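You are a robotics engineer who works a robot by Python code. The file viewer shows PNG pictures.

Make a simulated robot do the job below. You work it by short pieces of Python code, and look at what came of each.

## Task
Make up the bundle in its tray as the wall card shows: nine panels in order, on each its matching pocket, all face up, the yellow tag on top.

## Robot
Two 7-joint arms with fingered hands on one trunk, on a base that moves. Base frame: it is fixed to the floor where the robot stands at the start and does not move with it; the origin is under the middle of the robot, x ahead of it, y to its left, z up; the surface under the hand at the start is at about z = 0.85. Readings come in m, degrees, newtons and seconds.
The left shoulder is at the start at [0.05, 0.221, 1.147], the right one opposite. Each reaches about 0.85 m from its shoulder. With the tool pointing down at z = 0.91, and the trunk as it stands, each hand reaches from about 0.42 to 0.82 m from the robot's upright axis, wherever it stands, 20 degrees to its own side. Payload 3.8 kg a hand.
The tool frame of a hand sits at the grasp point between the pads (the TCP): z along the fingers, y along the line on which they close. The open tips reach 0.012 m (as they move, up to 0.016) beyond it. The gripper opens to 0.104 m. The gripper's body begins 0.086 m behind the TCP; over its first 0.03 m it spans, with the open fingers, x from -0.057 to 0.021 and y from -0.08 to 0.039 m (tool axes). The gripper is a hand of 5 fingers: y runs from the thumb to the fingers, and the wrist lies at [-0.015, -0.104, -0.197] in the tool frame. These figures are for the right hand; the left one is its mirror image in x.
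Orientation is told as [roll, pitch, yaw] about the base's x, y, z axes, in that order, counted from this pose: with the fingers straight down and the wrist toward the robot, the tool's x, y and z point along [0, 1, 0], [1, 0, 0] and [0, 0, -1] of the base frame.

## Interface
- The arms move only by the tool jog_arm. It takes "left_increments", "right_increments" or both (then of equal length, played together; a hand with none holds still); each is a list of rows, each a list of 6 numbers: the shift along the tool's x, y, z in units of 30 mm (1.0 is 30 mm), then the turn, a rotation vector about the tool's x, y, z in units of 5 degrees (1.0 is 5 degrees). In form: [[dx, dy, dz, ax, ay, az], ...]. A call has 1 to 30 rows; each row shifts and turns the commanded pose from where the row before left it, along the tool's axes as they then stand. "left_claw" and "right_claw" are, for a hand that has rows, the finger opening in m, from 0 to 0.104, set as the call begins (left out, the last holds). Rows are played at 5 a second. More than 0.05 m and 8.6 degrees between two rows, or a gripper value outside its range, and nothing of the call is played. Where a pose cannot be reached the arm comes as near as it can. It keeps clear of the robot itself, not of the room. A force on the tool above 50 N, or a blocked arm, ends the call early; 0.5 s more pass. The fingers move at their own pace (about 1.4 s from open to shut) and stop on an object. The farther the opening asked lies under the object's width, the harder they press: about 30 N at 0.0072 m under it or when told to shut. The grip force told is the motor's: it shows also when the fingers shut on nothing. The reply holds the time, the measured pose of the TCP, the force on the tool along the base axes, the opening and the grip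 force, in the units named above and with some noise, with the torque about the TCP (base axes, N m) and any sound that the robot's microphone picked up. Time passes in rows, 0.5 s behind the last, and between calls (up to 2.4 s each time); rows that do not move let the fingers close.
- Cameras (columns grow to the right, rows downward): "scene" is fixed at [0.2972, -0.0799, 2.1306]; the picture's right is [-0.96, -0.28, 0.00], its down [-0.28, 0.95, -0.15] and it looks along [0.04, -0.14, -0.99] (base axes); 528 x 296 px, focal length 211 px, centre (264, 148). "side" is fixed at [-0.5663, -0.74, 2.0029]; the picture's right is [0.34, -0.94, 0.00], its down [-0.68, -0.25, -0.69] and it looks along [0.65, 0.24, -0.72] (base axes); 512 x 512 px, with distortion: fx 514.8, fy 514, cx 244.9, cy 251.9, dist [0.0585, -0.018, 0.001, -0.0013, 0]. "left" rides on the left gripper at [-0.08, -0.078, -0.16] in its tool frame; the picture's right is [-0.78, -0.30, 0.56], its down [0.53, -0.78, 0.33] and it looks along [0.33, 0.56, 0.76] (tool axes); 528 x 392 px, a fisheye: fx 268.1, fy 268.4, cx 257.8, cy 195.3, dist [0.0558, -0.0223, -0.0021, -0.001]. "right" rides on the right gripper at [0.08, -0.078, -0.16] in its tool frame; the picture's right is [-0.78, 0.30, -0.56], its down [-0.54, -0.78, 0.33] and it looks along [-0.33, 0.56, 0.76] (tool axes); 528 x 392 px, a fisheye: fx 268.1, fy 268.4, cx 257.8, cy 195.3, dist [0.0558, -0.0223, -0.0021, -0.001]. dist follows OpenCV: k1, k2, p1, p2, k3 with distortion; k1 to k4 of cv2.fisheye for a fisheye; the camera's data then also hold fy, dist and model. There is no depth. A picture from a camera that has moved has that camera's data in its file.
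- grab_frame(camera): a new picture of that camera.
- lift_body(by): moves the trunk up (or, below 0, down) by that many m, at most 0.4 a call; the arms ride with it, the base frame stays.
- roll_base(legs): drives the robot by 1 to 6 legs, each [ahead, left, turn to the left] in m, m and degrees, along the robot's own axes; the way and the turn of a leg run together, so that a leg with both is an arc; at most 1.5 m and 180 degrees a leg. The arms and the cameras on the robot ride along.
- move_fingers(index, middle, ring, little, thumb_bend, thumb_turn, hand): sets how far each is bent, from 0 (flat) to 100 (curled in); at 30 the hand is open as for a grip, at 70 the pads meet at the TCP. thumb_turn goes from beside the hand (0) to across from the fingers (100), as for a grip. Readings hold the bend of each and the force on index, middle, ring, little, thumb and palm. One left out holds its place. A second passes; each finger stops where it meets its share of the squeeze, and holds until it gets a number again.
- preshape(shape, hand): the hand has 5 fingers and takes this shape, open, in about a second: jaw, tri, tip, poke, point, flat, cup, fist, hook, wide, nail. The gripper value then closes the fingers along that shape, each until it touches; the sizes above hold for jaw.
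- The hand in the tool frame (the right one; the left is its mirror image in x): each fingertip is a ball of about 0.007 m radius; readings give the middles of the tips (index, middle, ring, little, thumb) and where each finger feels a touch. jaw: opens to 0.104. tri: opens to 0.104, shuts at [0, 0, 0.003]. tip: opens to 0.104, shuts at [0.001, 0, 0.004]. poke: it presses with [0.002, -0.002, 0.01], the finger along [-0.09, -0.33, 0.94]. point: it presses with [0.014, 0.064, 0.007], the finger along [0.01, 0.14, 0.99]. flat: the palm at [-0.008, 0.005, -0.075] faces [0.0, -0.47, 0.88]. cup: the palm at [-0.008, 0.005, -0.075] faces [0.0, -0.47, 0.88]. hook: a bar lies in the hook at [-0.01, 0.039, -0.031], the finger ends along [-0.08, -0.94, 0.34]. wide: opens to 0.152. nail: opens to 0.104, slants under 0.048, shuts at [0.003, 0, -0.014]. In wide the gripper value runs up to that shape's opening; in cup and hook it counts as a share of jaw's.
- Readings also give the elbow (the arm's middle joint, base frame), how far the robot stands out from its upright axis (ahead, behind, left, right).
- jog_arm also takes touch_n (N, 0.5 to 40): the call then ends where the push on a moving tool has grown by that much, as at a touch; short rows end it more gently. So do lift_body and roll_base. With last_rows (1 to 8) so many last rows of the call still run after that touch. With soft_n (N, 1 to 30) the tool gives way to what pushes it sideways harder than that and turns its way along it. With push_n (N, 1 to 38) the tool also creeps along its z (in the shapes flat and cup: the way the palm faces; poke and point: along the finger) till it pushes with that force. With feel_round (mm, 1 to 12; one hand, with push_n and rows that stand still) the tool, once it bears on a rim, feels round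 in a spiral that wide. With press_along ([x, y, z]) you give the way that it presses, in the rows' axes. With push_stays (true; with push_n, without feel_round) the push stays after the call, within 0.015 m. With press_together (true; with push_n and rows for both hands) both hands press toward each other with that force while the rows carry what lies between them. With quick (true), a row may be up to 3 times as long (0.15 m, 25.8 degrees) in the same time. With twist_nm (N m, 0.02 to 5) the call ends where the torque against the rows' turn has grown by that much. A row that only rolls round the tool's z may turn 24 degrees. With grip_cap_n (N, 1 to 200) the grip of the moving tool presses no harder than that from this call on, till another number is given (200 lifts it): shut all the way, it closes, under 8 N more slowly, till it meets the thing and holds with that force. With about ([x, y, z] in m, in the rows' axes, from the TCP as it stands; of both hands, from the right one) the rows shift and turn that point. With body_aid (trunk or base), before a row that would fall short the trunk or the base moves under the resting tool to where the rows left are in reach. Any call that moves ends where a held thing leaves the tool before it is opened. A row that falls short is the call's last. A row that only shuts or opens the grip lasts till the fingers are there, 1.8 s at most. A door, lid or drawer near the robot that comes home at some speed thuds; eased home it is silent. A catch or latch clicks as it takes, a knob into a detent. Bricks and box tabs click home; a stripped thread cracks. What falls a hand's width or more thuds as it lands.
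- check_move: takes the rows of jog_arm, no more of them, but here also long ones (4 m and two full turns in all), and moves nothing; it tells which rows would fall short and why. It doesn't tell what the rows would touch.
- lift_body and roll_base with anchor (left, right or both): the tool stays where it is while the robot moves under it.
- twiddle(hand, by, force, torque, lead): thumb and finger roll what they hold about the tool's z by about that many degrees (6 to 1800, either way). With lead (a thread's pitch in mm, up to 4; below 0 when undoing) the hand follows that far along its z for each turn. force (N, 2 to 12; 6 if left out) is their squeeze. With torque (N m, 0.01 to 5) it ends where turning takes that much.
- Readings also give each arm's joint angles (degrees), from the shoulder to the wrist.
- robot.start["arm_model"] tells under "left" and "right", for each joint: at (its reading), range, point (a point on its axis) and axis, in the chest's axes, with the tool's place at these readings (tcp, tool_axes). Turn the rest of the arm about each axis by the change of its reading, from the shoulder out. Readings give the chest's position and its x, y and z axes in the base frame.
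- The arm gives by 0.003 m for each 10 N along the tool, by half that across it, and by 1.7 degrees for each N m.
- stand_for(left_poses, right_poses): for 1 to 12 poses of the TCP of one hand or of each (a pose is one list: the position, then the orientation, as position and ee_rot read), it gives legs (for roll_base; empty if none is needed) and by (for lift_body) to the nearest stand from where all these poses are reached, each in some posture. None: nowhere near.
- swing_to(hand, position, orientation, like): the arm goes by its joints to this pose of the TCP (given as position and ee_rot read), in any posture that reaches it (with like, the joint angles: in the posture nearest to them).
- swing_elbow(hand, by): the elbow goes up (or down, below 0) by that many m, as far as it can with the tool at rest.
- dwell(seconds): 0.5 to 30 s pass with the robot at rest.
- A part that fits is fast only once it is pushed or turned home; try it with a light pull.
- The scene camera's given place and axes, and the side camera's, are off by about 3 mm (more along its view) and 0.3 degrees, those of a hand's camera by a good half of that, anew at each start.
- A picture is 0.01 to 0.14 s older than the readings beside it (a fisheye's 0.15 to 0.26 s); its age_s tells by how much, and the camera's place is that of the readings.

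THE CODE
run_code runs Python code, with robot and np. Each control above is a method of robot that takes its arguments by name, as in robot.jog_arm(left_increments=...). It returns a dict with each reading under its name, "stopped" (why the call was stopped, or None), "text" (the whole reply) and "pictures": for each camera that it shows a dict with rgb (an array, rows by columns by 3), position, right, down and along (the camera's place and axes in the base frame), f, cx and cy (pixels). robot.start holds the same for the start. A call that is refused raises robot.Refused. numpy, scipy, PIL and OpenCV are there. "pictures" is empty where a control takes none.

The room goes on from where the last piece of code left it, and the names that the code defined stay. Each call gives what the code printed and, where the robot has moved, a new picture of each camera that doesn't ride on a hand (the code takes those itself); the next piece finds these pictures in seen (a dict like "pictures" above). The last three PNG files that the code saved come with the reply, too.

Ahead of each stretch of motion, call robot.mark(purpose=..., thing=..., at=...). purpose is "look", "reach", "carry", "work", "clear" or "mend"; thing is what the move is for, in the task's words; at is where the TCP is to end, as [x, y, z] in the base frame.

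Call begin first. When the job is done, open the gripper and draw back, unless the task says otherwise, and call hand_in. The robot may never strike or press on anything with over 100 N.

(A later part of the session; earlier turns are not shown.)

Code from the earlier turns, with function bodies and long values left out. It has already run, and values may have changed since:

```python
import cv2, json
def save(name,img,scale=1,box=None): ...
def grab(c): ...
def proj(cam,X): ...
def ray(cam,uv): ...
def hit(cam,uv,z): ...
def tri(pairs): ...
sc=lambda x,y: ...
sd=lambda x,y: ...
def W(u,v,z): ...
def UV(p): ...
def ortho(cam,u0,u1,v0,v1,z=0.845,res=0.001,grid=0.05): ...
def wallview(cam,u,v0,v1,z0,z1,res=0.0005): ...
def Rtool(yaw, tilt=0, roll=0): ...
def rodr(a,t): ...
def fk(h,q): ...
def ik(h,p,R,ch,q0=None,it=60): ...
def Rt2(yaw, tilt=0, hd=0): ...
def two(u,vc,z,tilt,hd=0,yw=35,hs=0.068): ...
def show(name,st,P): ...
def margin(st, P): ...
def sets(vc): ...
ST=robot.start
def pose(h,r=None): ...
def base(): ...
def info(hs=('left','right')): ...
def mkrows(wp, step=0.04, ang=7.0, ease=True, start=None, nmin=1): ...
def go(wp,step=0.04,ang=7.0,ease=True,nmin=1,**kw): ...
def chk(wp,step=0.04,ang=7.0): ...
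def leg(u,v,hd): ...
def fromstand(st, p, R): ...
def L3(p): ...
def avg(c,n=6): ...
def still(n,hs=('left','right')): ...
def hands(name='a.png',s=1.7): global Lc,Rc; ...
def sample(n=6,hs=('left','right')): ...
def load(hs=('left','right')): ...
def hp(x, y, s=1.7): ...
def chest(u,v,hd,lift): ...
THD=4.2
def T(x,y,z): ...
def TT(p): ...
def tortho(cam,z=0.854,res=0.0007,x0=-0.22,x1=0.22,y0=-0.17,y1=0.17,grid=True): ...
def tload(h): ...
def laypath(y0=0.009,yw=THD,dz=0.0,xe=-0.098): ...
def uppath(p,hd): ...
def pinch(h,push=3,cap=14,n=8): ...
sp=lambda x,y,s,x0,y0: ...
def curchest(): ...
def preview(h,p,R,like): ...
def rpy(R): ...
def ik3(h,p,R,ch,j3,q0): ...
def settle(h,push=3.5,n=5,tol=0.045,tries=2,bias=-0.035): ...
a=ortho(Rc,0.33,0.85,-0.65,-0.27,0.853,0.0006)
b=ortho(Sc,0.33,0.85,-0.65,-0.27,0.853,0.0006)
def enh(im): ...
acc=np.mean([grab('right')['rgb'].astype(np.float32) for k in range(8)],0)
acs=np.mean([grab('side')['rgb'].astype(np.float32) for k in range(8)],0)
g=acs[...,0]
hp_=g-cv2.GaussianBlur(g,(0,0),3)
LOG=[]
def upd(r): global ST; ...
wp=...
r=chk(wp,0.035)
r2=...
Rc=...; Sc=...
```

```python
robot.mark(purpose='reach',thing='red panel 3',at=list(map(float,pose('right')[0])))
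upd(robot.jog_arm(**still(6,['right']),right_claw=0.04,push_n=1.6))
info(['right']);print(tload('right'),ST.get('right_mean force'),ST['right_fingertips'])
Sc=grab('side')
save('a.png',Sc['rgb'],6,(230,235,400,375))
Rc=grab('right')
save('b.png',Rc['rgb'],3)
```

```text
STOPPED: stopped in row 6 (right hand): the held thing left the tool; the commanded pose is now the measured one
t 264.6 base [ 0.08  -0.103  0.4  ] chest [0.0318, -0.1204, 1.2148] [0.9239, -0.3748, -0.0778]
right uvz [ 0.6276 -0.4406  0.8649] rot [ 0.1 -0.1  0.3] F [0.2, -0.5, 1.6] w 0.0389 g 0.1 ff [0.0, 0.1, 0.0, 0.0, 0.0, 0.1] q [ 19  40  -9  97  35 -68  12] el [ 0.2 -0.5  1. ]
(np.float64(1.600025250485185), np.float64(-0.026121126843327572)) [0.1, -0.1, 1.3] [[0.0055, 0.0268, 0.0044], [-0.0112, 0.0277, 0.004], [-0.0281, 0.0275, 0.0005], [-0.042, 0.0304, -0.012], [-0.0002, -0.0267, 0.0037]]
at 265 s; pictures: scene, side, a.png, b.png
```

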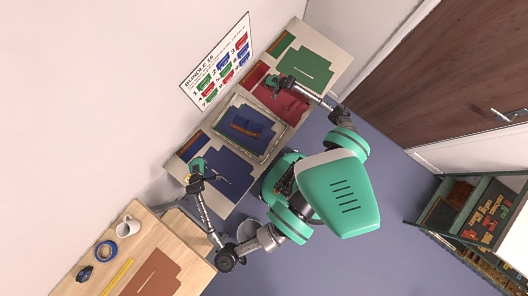

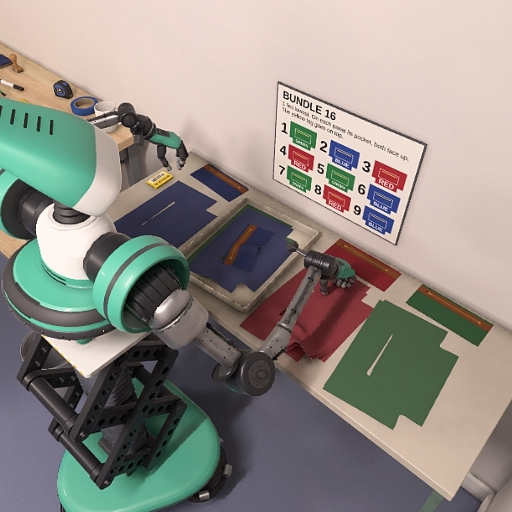

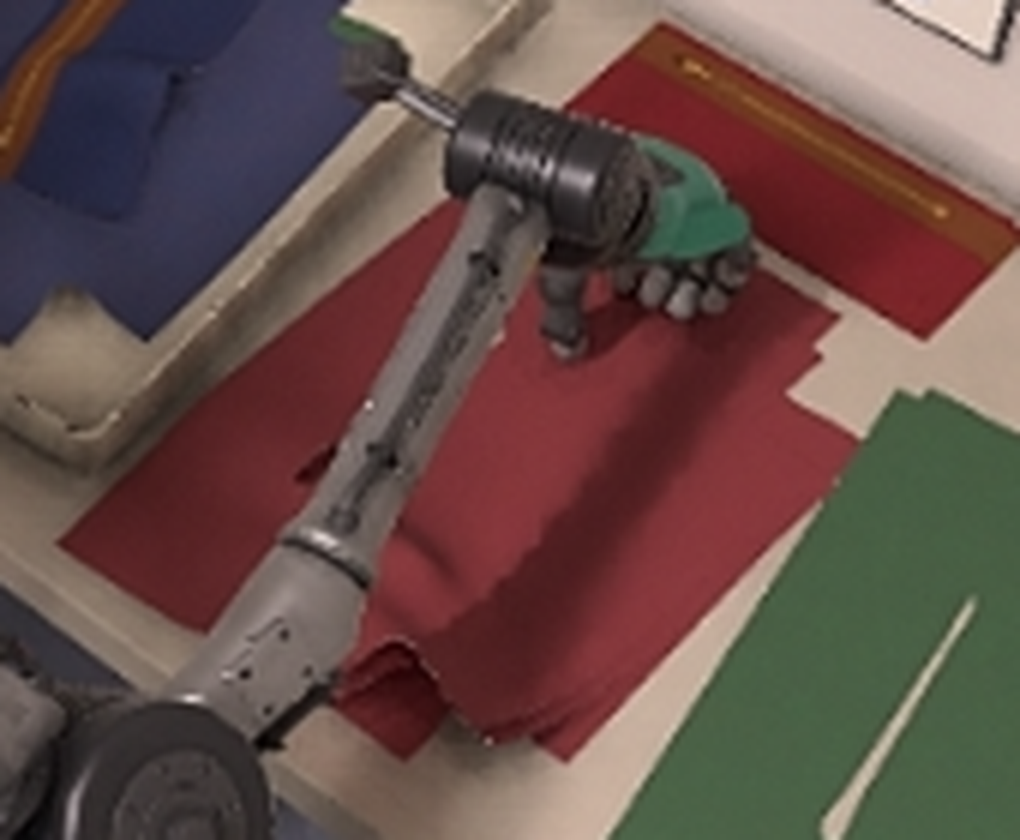

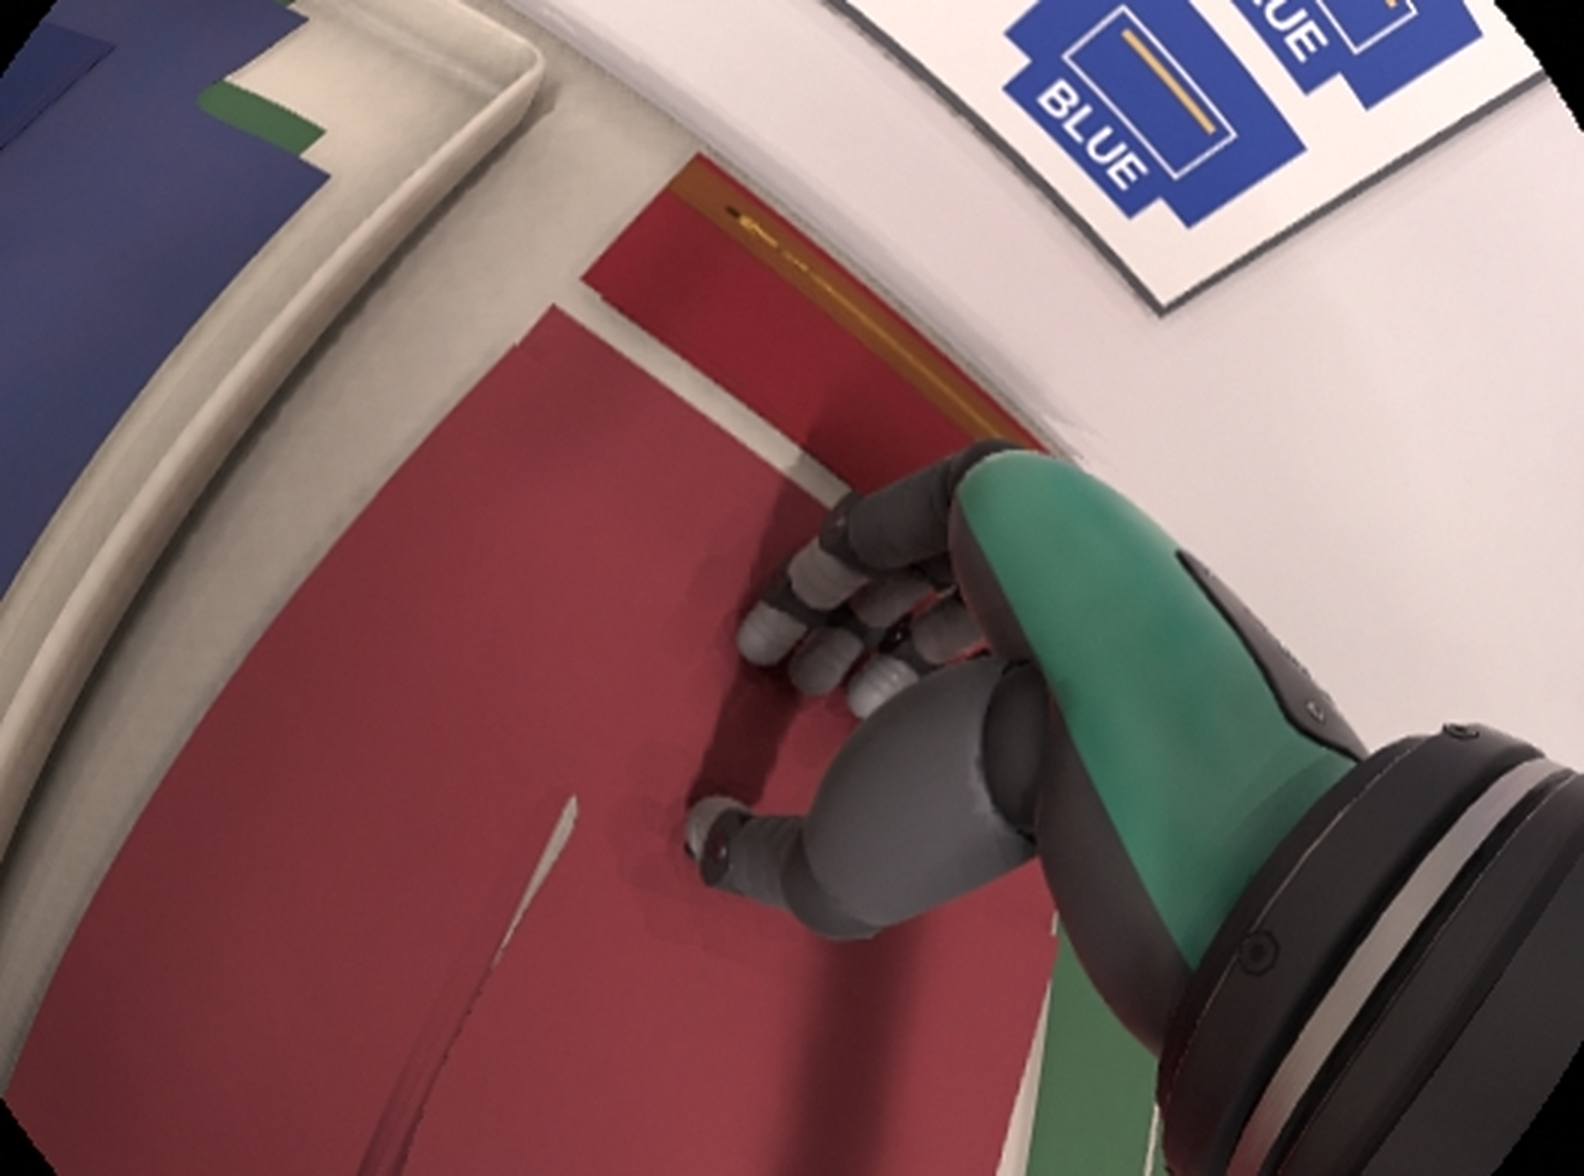

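```python
robot.mark(purpose='mend',thing='red panel 3, pinch again a little firmer',at=list(map(float,pose('right')[0])))
upd(robot.jog_arm(**still(5,['right']),right_claw=0.084,push_n=1.5))
print(tload('right'),ST['right_gripper_width'])
settle('right',push=2.8,n=4,tol=0.035,bias=-0.015)
print(ST.get('right_mean force'))
upd(robot.jog_arm(**still(4,['right']),right_claw=0.055,push_n=2.8))
info(['right']);print(tload('right'),ST.get('right_mean force'),ST['right_fingertips'])
Sc=grab('side')
save('a.png',Sc['rgb'],6,(230,235,400,375))
Rc=grab('right')
save('b.png',Rc['rgb'],3)
```

```text
(np.float64(1.1969425562878335), np.float64(-0.035312197805929826)) 0.0834
  settle F 2.8 tx -0.076 z 0.8640 w 0.0826 g 0.1 [0.2, -0.3, -22.0]
  settle F 2.8 tx -0.138 z 0.8642 w 0.0828 g 0.0 [0.2, -0.4, -21.9]
  settle F 2.8 tx -0.019 z 0.8640 w 0.0827 g 0.1 [0.1, -0.8, -22.0]
[0.09, 0.1, 3.31]
STOPPED: stopped in row 4 (right hand): the held thing left the tool; the commanded pose is now the measured one
t 271.9 base [ 0.08  -0.103  0.4  ] chest [0.0318, -0.1204, 1.2148] [0.9239, -0.3747, -0.0778]
right uvz [ 0.6279 -0.4409  0.864 ] rot [ 0.2 -0.5  0.3] F [-0.1, 0.0, 1.4] w 0.0606 g 0.0 ff [0.1, 0.0, 0.0, 0.1, 0.1, 0.0] q [ 19  40  -8  97  34 -68  12] el [ 0.2 -0.5  1. ]
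(np.float64(1.4008780350364134), np.float64(0.05940009024473713)) [-0.43, 0.32, 3.43] [[0.0061, 0.0342, 0.0042], [-0.0118, 0.0348, 0.0013], [-0.0284, 0.0337, 0.0001], [-0.0434, 0.0366, -0.0123], [-0.0005, -0.0432, 0.0034]]
at 272 s; pictures: scene, side, a.png, b.png
```

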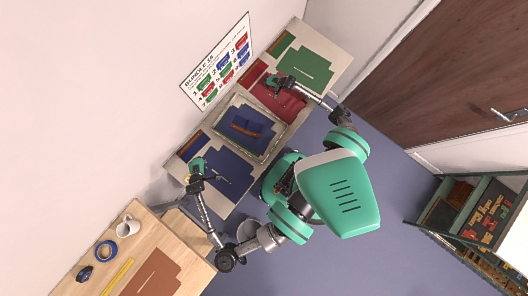

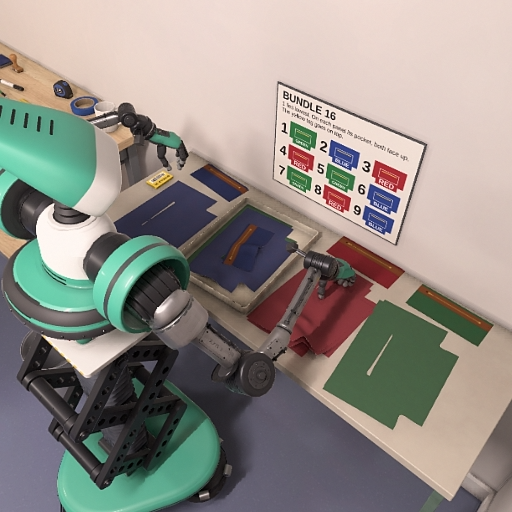

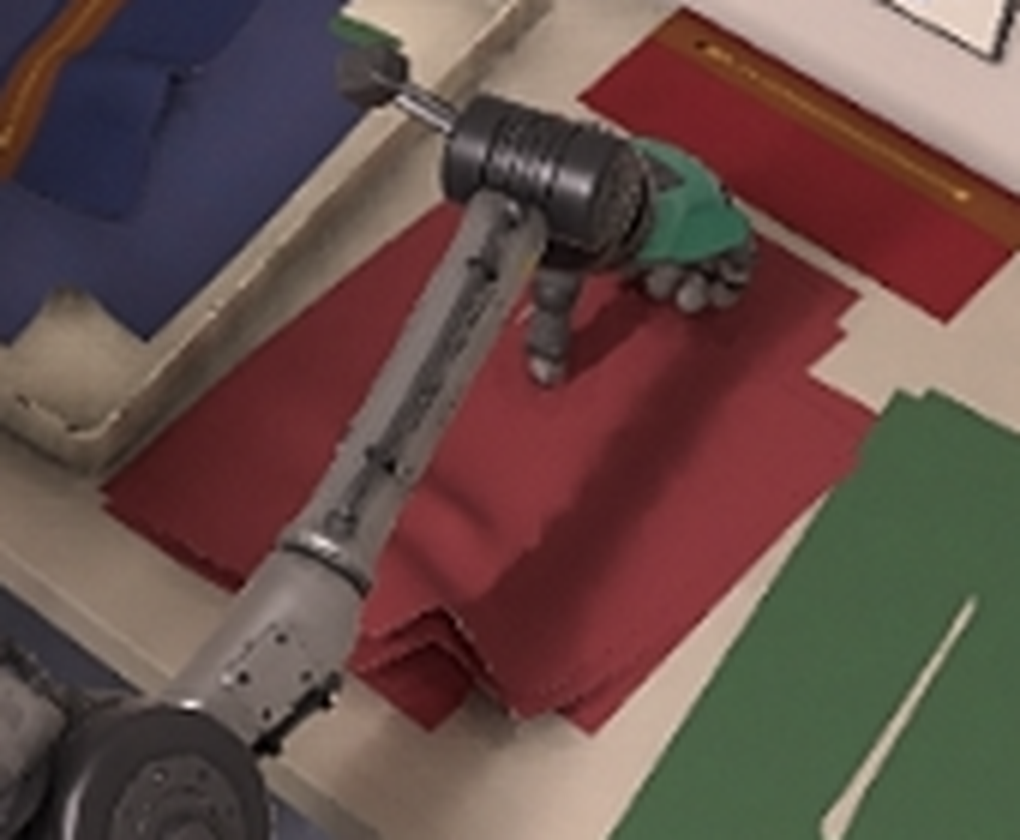

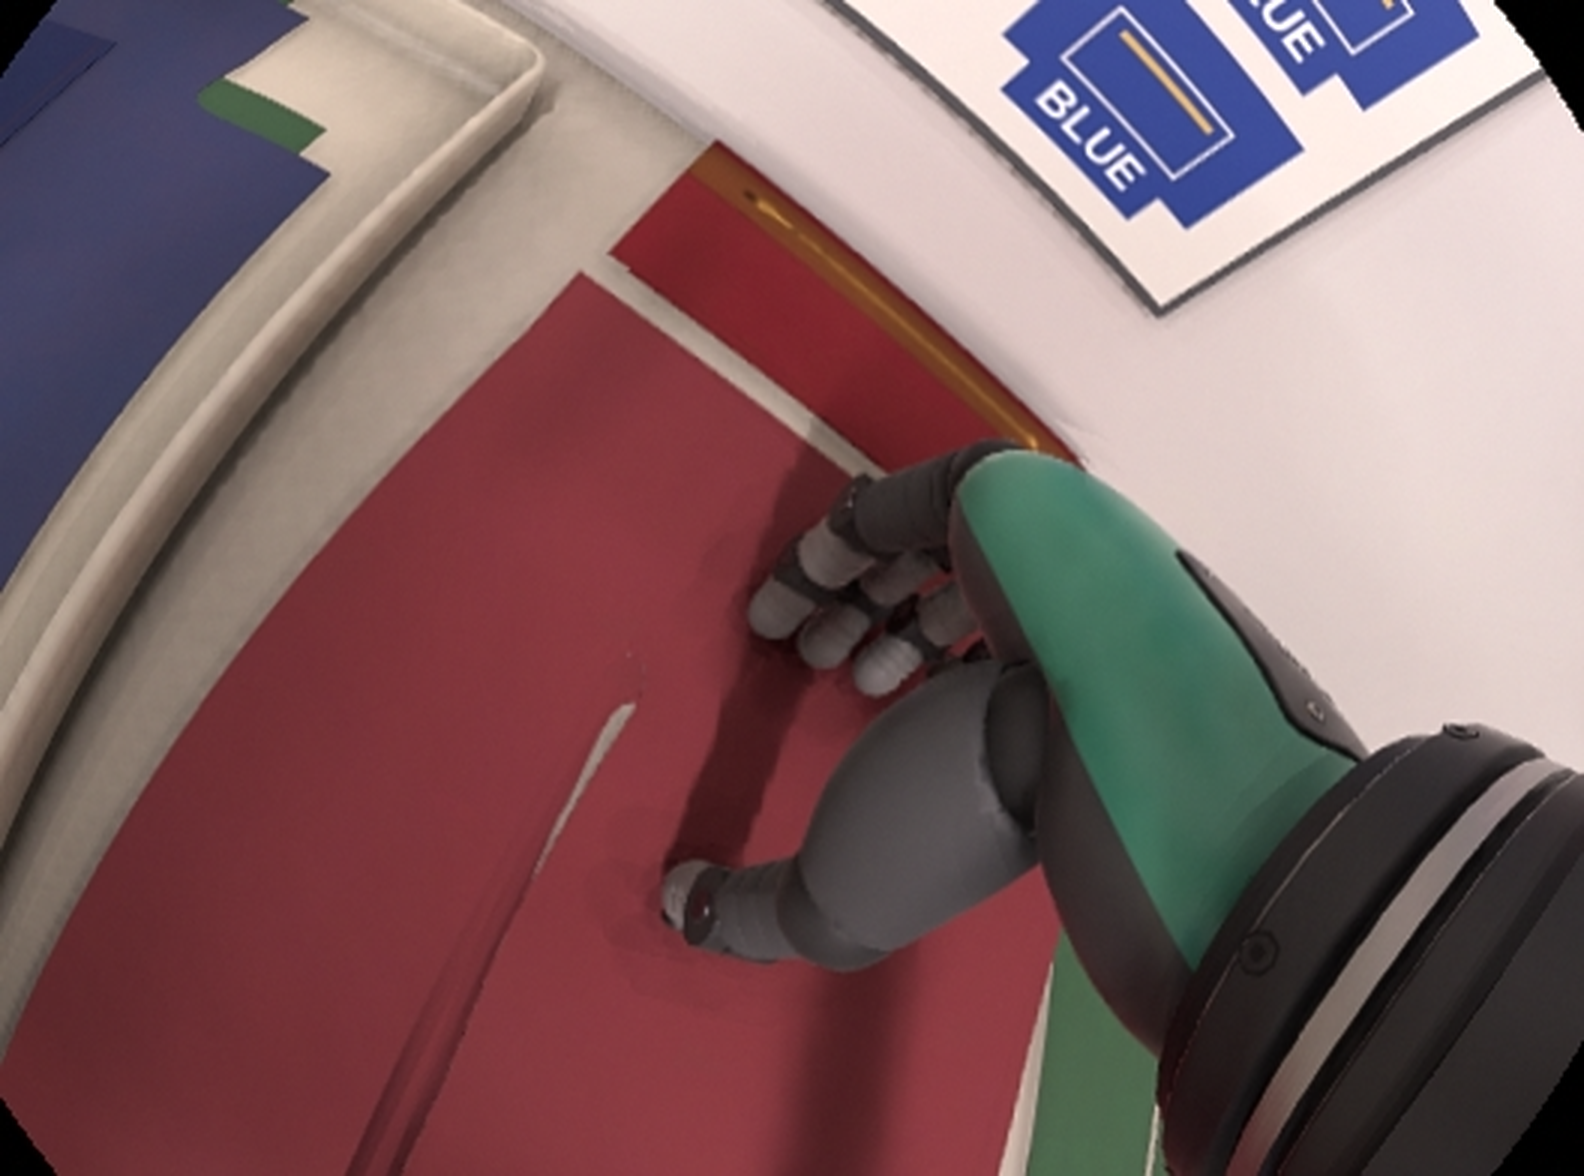

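```python
def avg(c,n=6):
    cam=grab(c);cam=dict(cam);cam['rgb']=np.mean([cam['rgb'].astype(np.float32)]+[grab(c)['rgb'].astype(np.float32) for k in range(n-1)],0);return cam
def enh(im,g=1.8,o=30):
    im=im.astype(np.float32);return np.clip((im-o)*g,0,255).astype(np.uint8)
def hpass(im,s=6,k=12,ch=0):
    g=im[...,ch].astype(np.float32);return np.clip(128+(g-cv2.GaussianBlur(g,(0,0),s))*k,0,255).astype(np.uint8)
Sa=avg('side',10);Ra=avg('right',10)
a=ortho(Ra,0.33,0.85,-0.65,-0.27,0.853,0.0006);b=ortho(Sa,0.33,0.85,-0.65,-0.27,0.853,0.0006)
save('a.png',np.hstack([enh(a),enh(b)]),1.2)
a=ortho(Ra,0.33,0.85,-0.65,-0.27,0.853,0.0006,None);b=ortho(Sa,0.33,0.85,-0.65,-0.27,0.853,0.0006,None)
save('b.png',np.hstack([hpass(a,8,20),hpass(b,8,16)]),1.2)
```

```text
at 272 s; pictures: a.png, b.png
```

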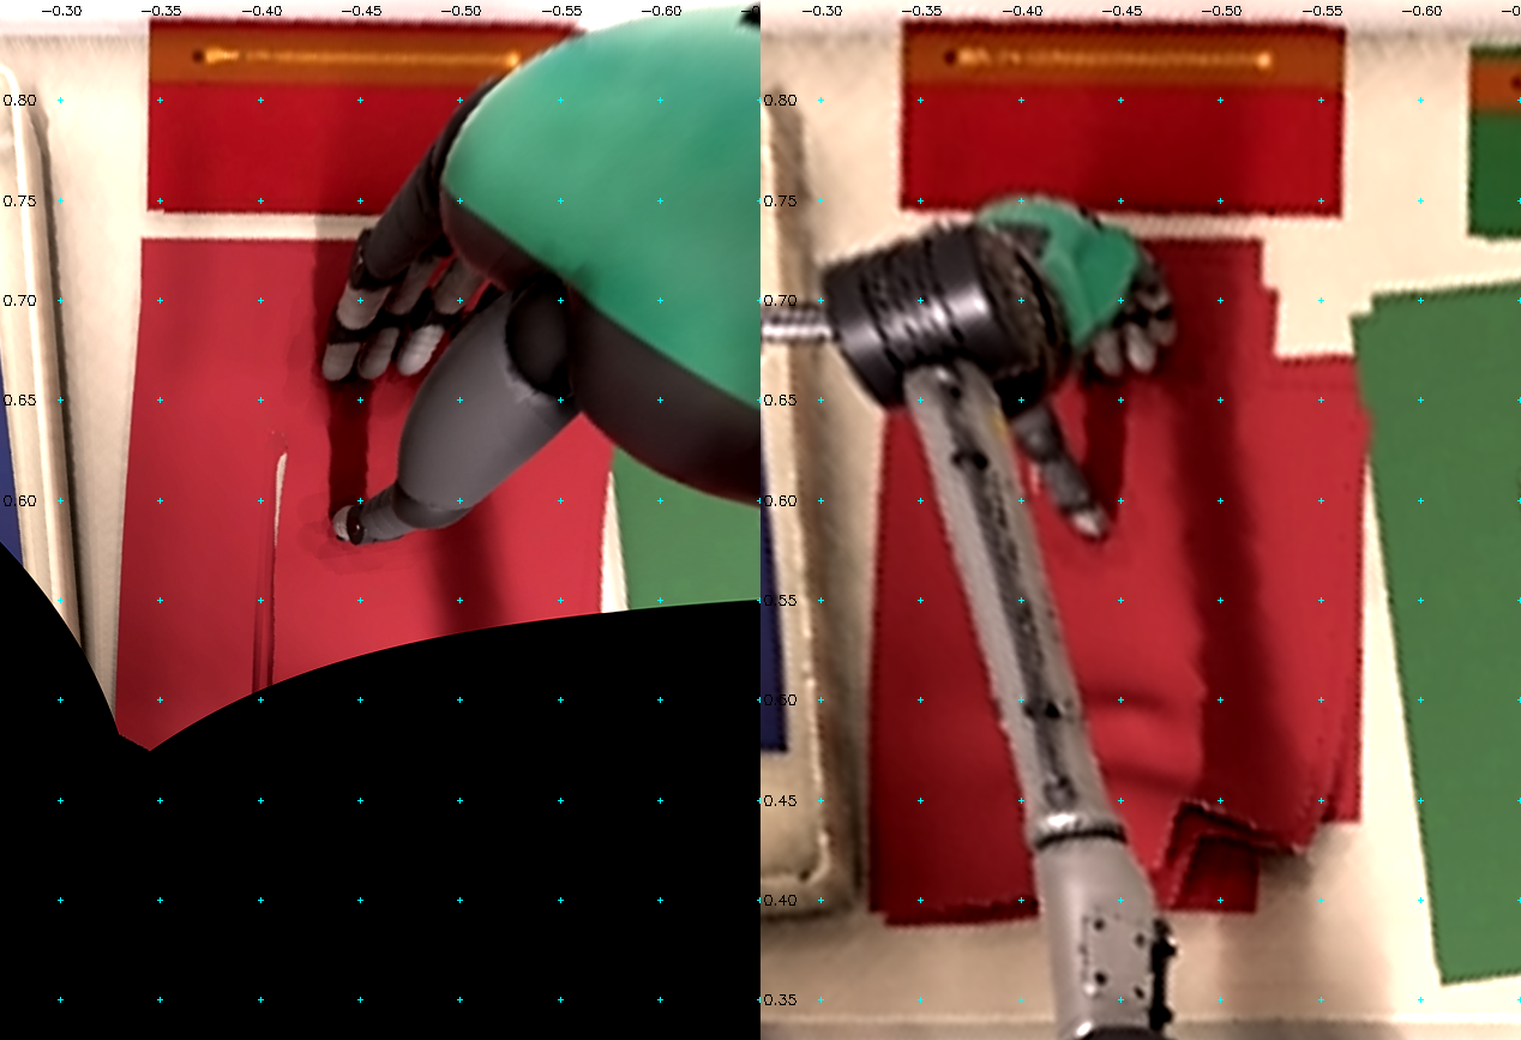

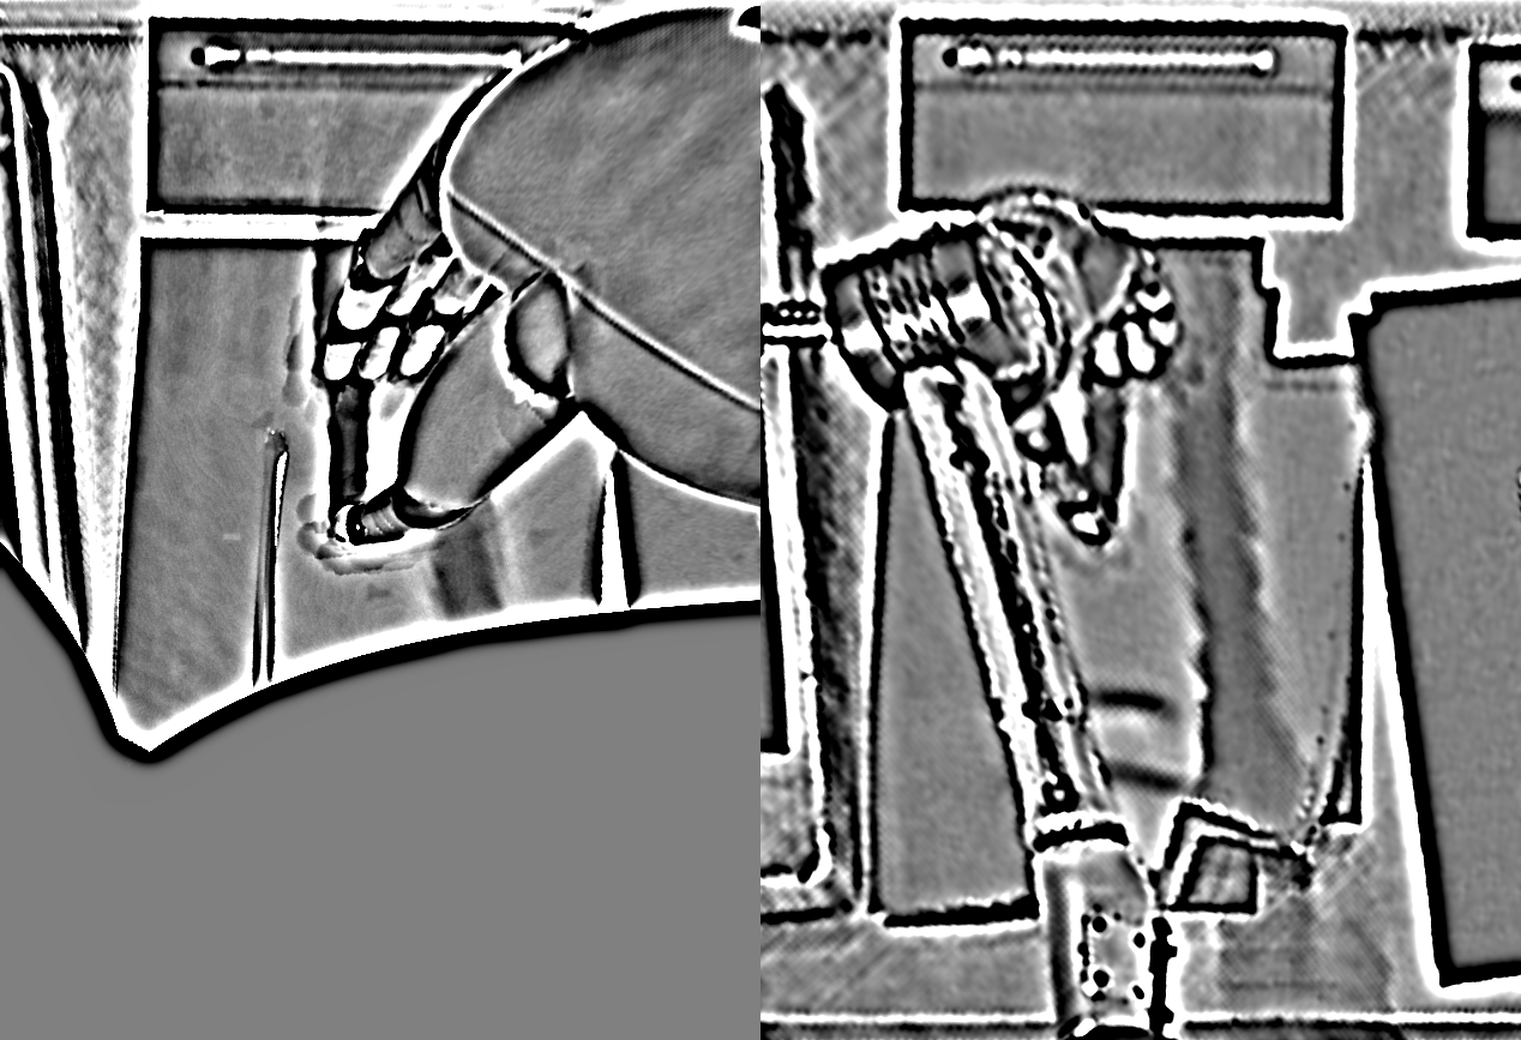

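```python
robot.mark(purpose='mend',thing='red panel 3, pinch again nearer its far edge',at=list(map(float,W(0.645,-0.44,0.864))))
go({'right':[(W(0.630,-0.4405,0.871),Rtool(0,0.55))]},step=0.02)
go({'right':[(W(0.645,-0.44,0.869),Rtool(0,0.55)),(W(0.646,-0.44,0.866),Rtool(0,0.55))]},step=0.01,right_claw=0.09,nmin=3)
settle('right',push=3.0,n=5,tol=0.035,bias=-0.025)
print(ST.get('right_mean force'),ST['right_fingertips'])
upd(robot.jog_arm(**still(5,['right']),right_claw=0.055))
info(['right']);print(tload('right'),ST.get('right_mean force'),ST['right_fingertips'])
Sc=grab('side')
save('a.png',Sc['rgb'],6,(230,235,400,375))
Rc=grab('right')
save('b.png',Rc['rgb'],3)
```

```text
settle F 4.1 tx 0.201 z 0.8630 w 0.0910 g 0.0 [-0.2, -0.9, -22.4]
  settle F 3.9 tx -0.170 z 0.8627 w 0.0878 g 0.0 [-0.2, -0.3, -22.4]
  settle F 3.8 tx -0.082 z 0.8624 w 0.0875 g 0.0 [-0.3, -0.6, -22.5]
[-0.37, 0.37, 3.06] [[0.0057, 0.0519, 0.0038], [-0.0114, 0.0517, 0.0043], [-0.0281, 0.0528, -0.0003], [-0.043, 0.0503, -0.0156], [-0.0007, -0.053, 0.0025]]
t 278.8 base [ 0.08  -0.103  0.4  ] chest [0.032, -0.1204, 1.2148] [0.9239, -0.3747, -0.0779]
right uvz [ 0.6488 -0.4403  0.8625] rot [-0.2 -0.5 -0.3] F [1.3, 0.0, 3.4] w 0.037 g 3.7 ff [0.1, 0.1, 0.0, 0.1, 0.1, 0.0] q [ 24  38 -11  93  33 -68  11] el [ 0.22 -0.5   1.  ]
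(np.float64(3.391105500103428), np.float64(-0.025438307385760136)) [-0.15, 0.23, 3.59] [[0.0059, 0.0229, 0.0032], [-0.0116, 0.0282, 0.0033], [-0.0284, 0.0238, 0.0005], [-0.0432, 0.0258, -0.0109], [0.0009, -0.0185, 0.0027]]
at 279 s; pictures: scene, side, a.png, b.png
```

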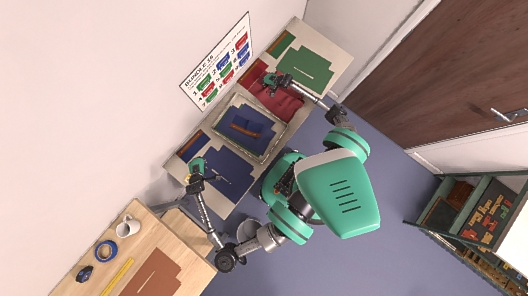

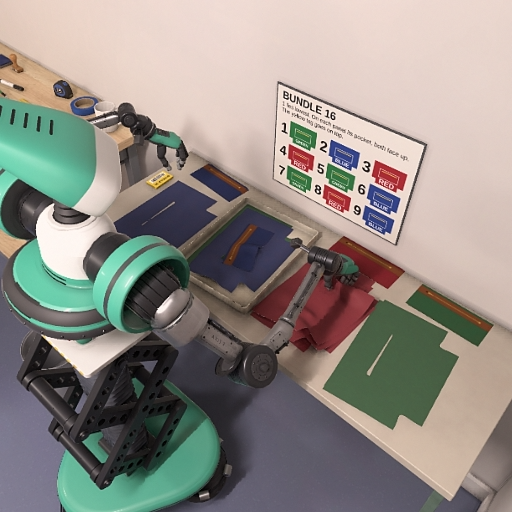

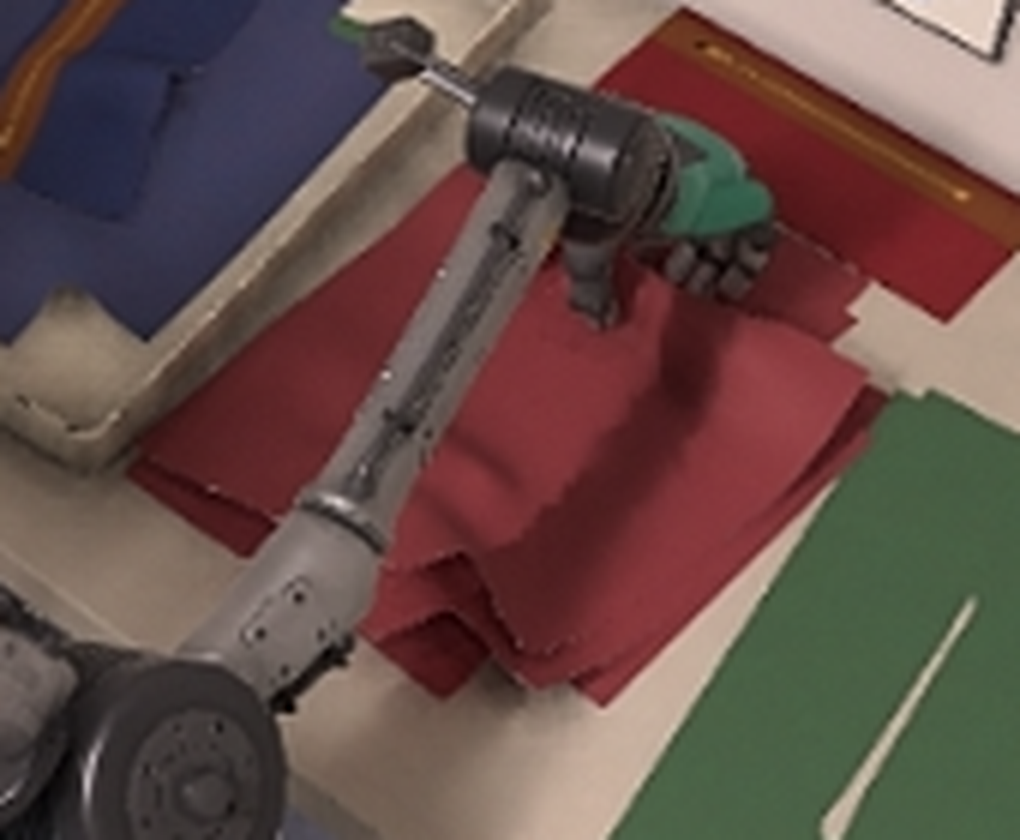

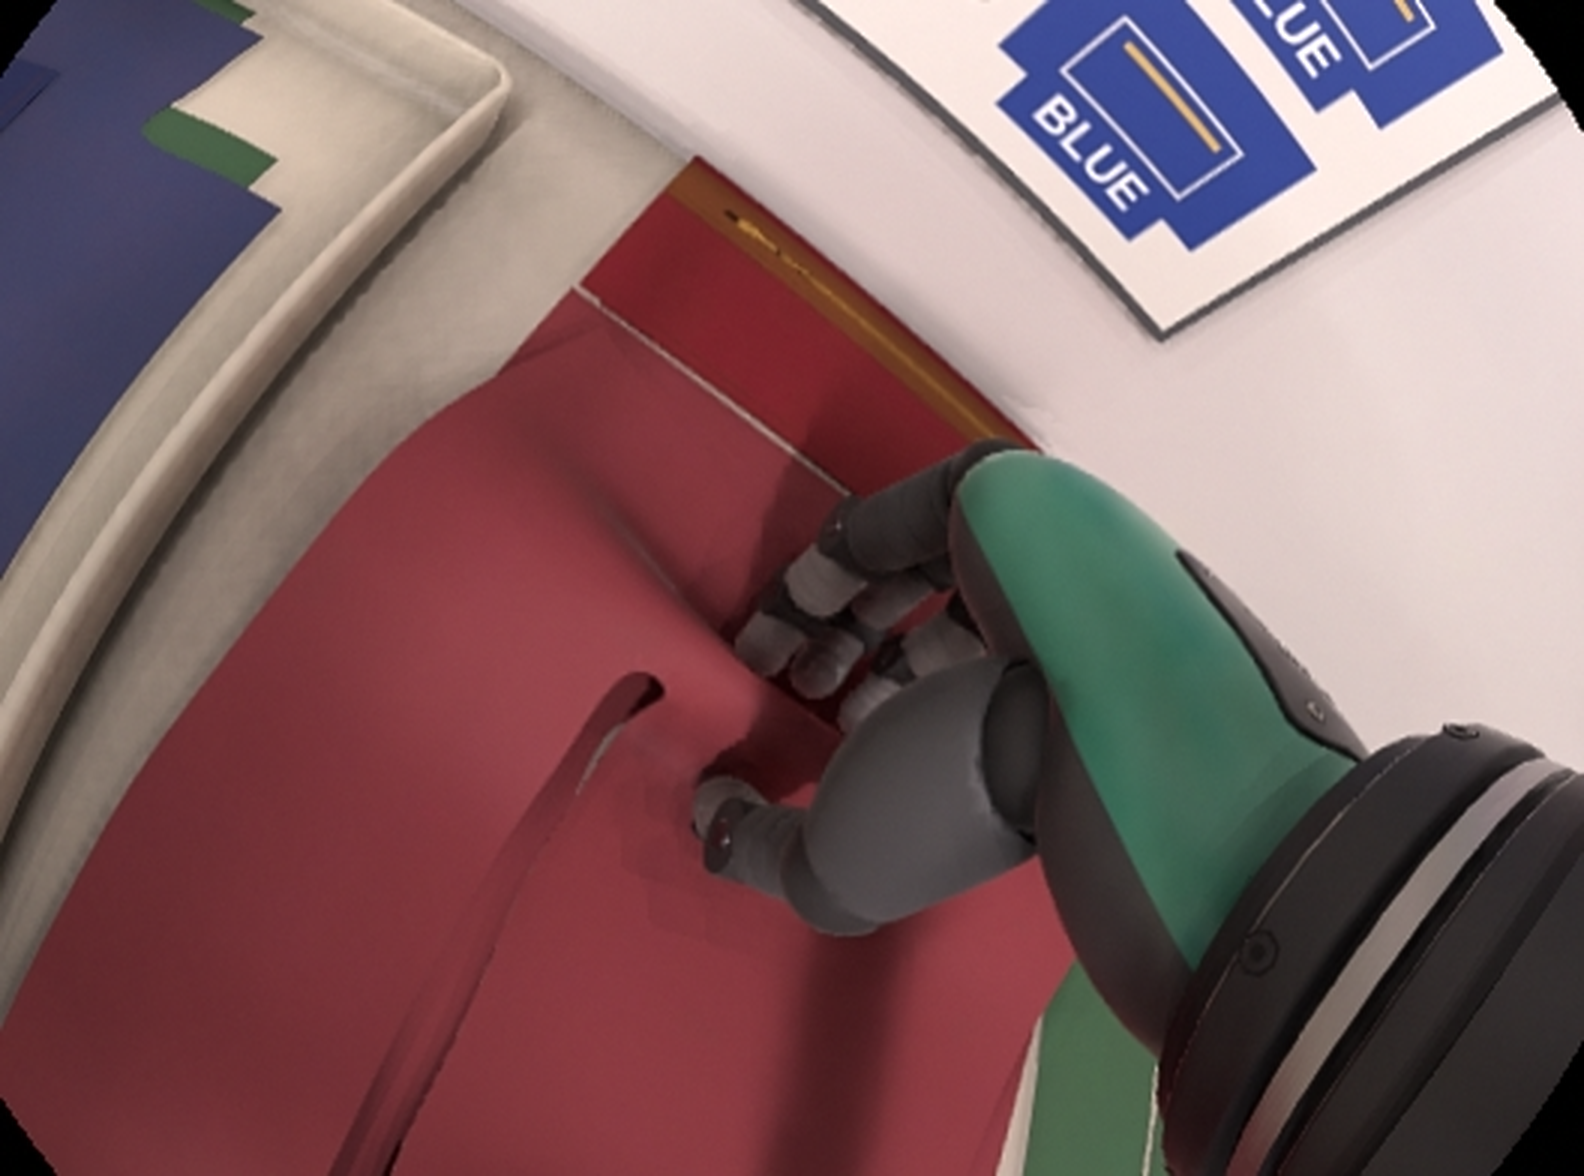

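```python
robot.mark(purpose='reach',thing='red panel 3',at=list(map(float,pose('right')[0])))
upd(robot.jog_arm(right_increments=[[0,0,-0.03,0,0,0]]+[[0]*6]*6,right_claw=0.0,grip_cap_n=14))
print(ST['right_gripper_width'],ST['right_grasp_force'],tload('right'))
if ST['right_gripper_width']>0.012 or ST['right_grasp_force']<11:
    upd(robot.jog_arm(**still(3,['right'])));print(ST['right_gripper_width'],ST['right_grasp_force'],tload('right'))
p,R=pose('right');u,v,z=UV(p)
robot.mark(purpose='carry',thing='red panel 3',at=list(map(float,W(u-0.012,v,0.92))))
go({'right':[(W(u-0.012,v,0.92),Rtool(0,2))]},step=0.02)
info(['right'])
Sc=grab('side')
save('a.png',Sc['rgb'],6,(230,215,400,375))
Rc=grab('right')
save('b.png',Rc['rgb'],3)
```

```text
0.0087 14.3 (np.float64(2.7882846071243637), np.float64(-0.03209700256030231))
t 283.7 base [ 0.08  -0.103  0.4  ] chest [0.0318, -0.1205, 1.2148] [0.9238, -0.3748, -0.0778]
right uvz [ 0.6345 -0.4394  0.9172] rot [ 0.2 -1.8  0.1] F [0.8, 0.7, 0.0] w 0.0038 g 13.4 ff [0.1, 0.0, 0.1, 0.1, 0.0, 0.0] q [ 23  41  -7 101  36 -74  13] el [ 0.22 -0.51  1.01]
at 284 s; pictures: scene, side, a.png, b.png
```

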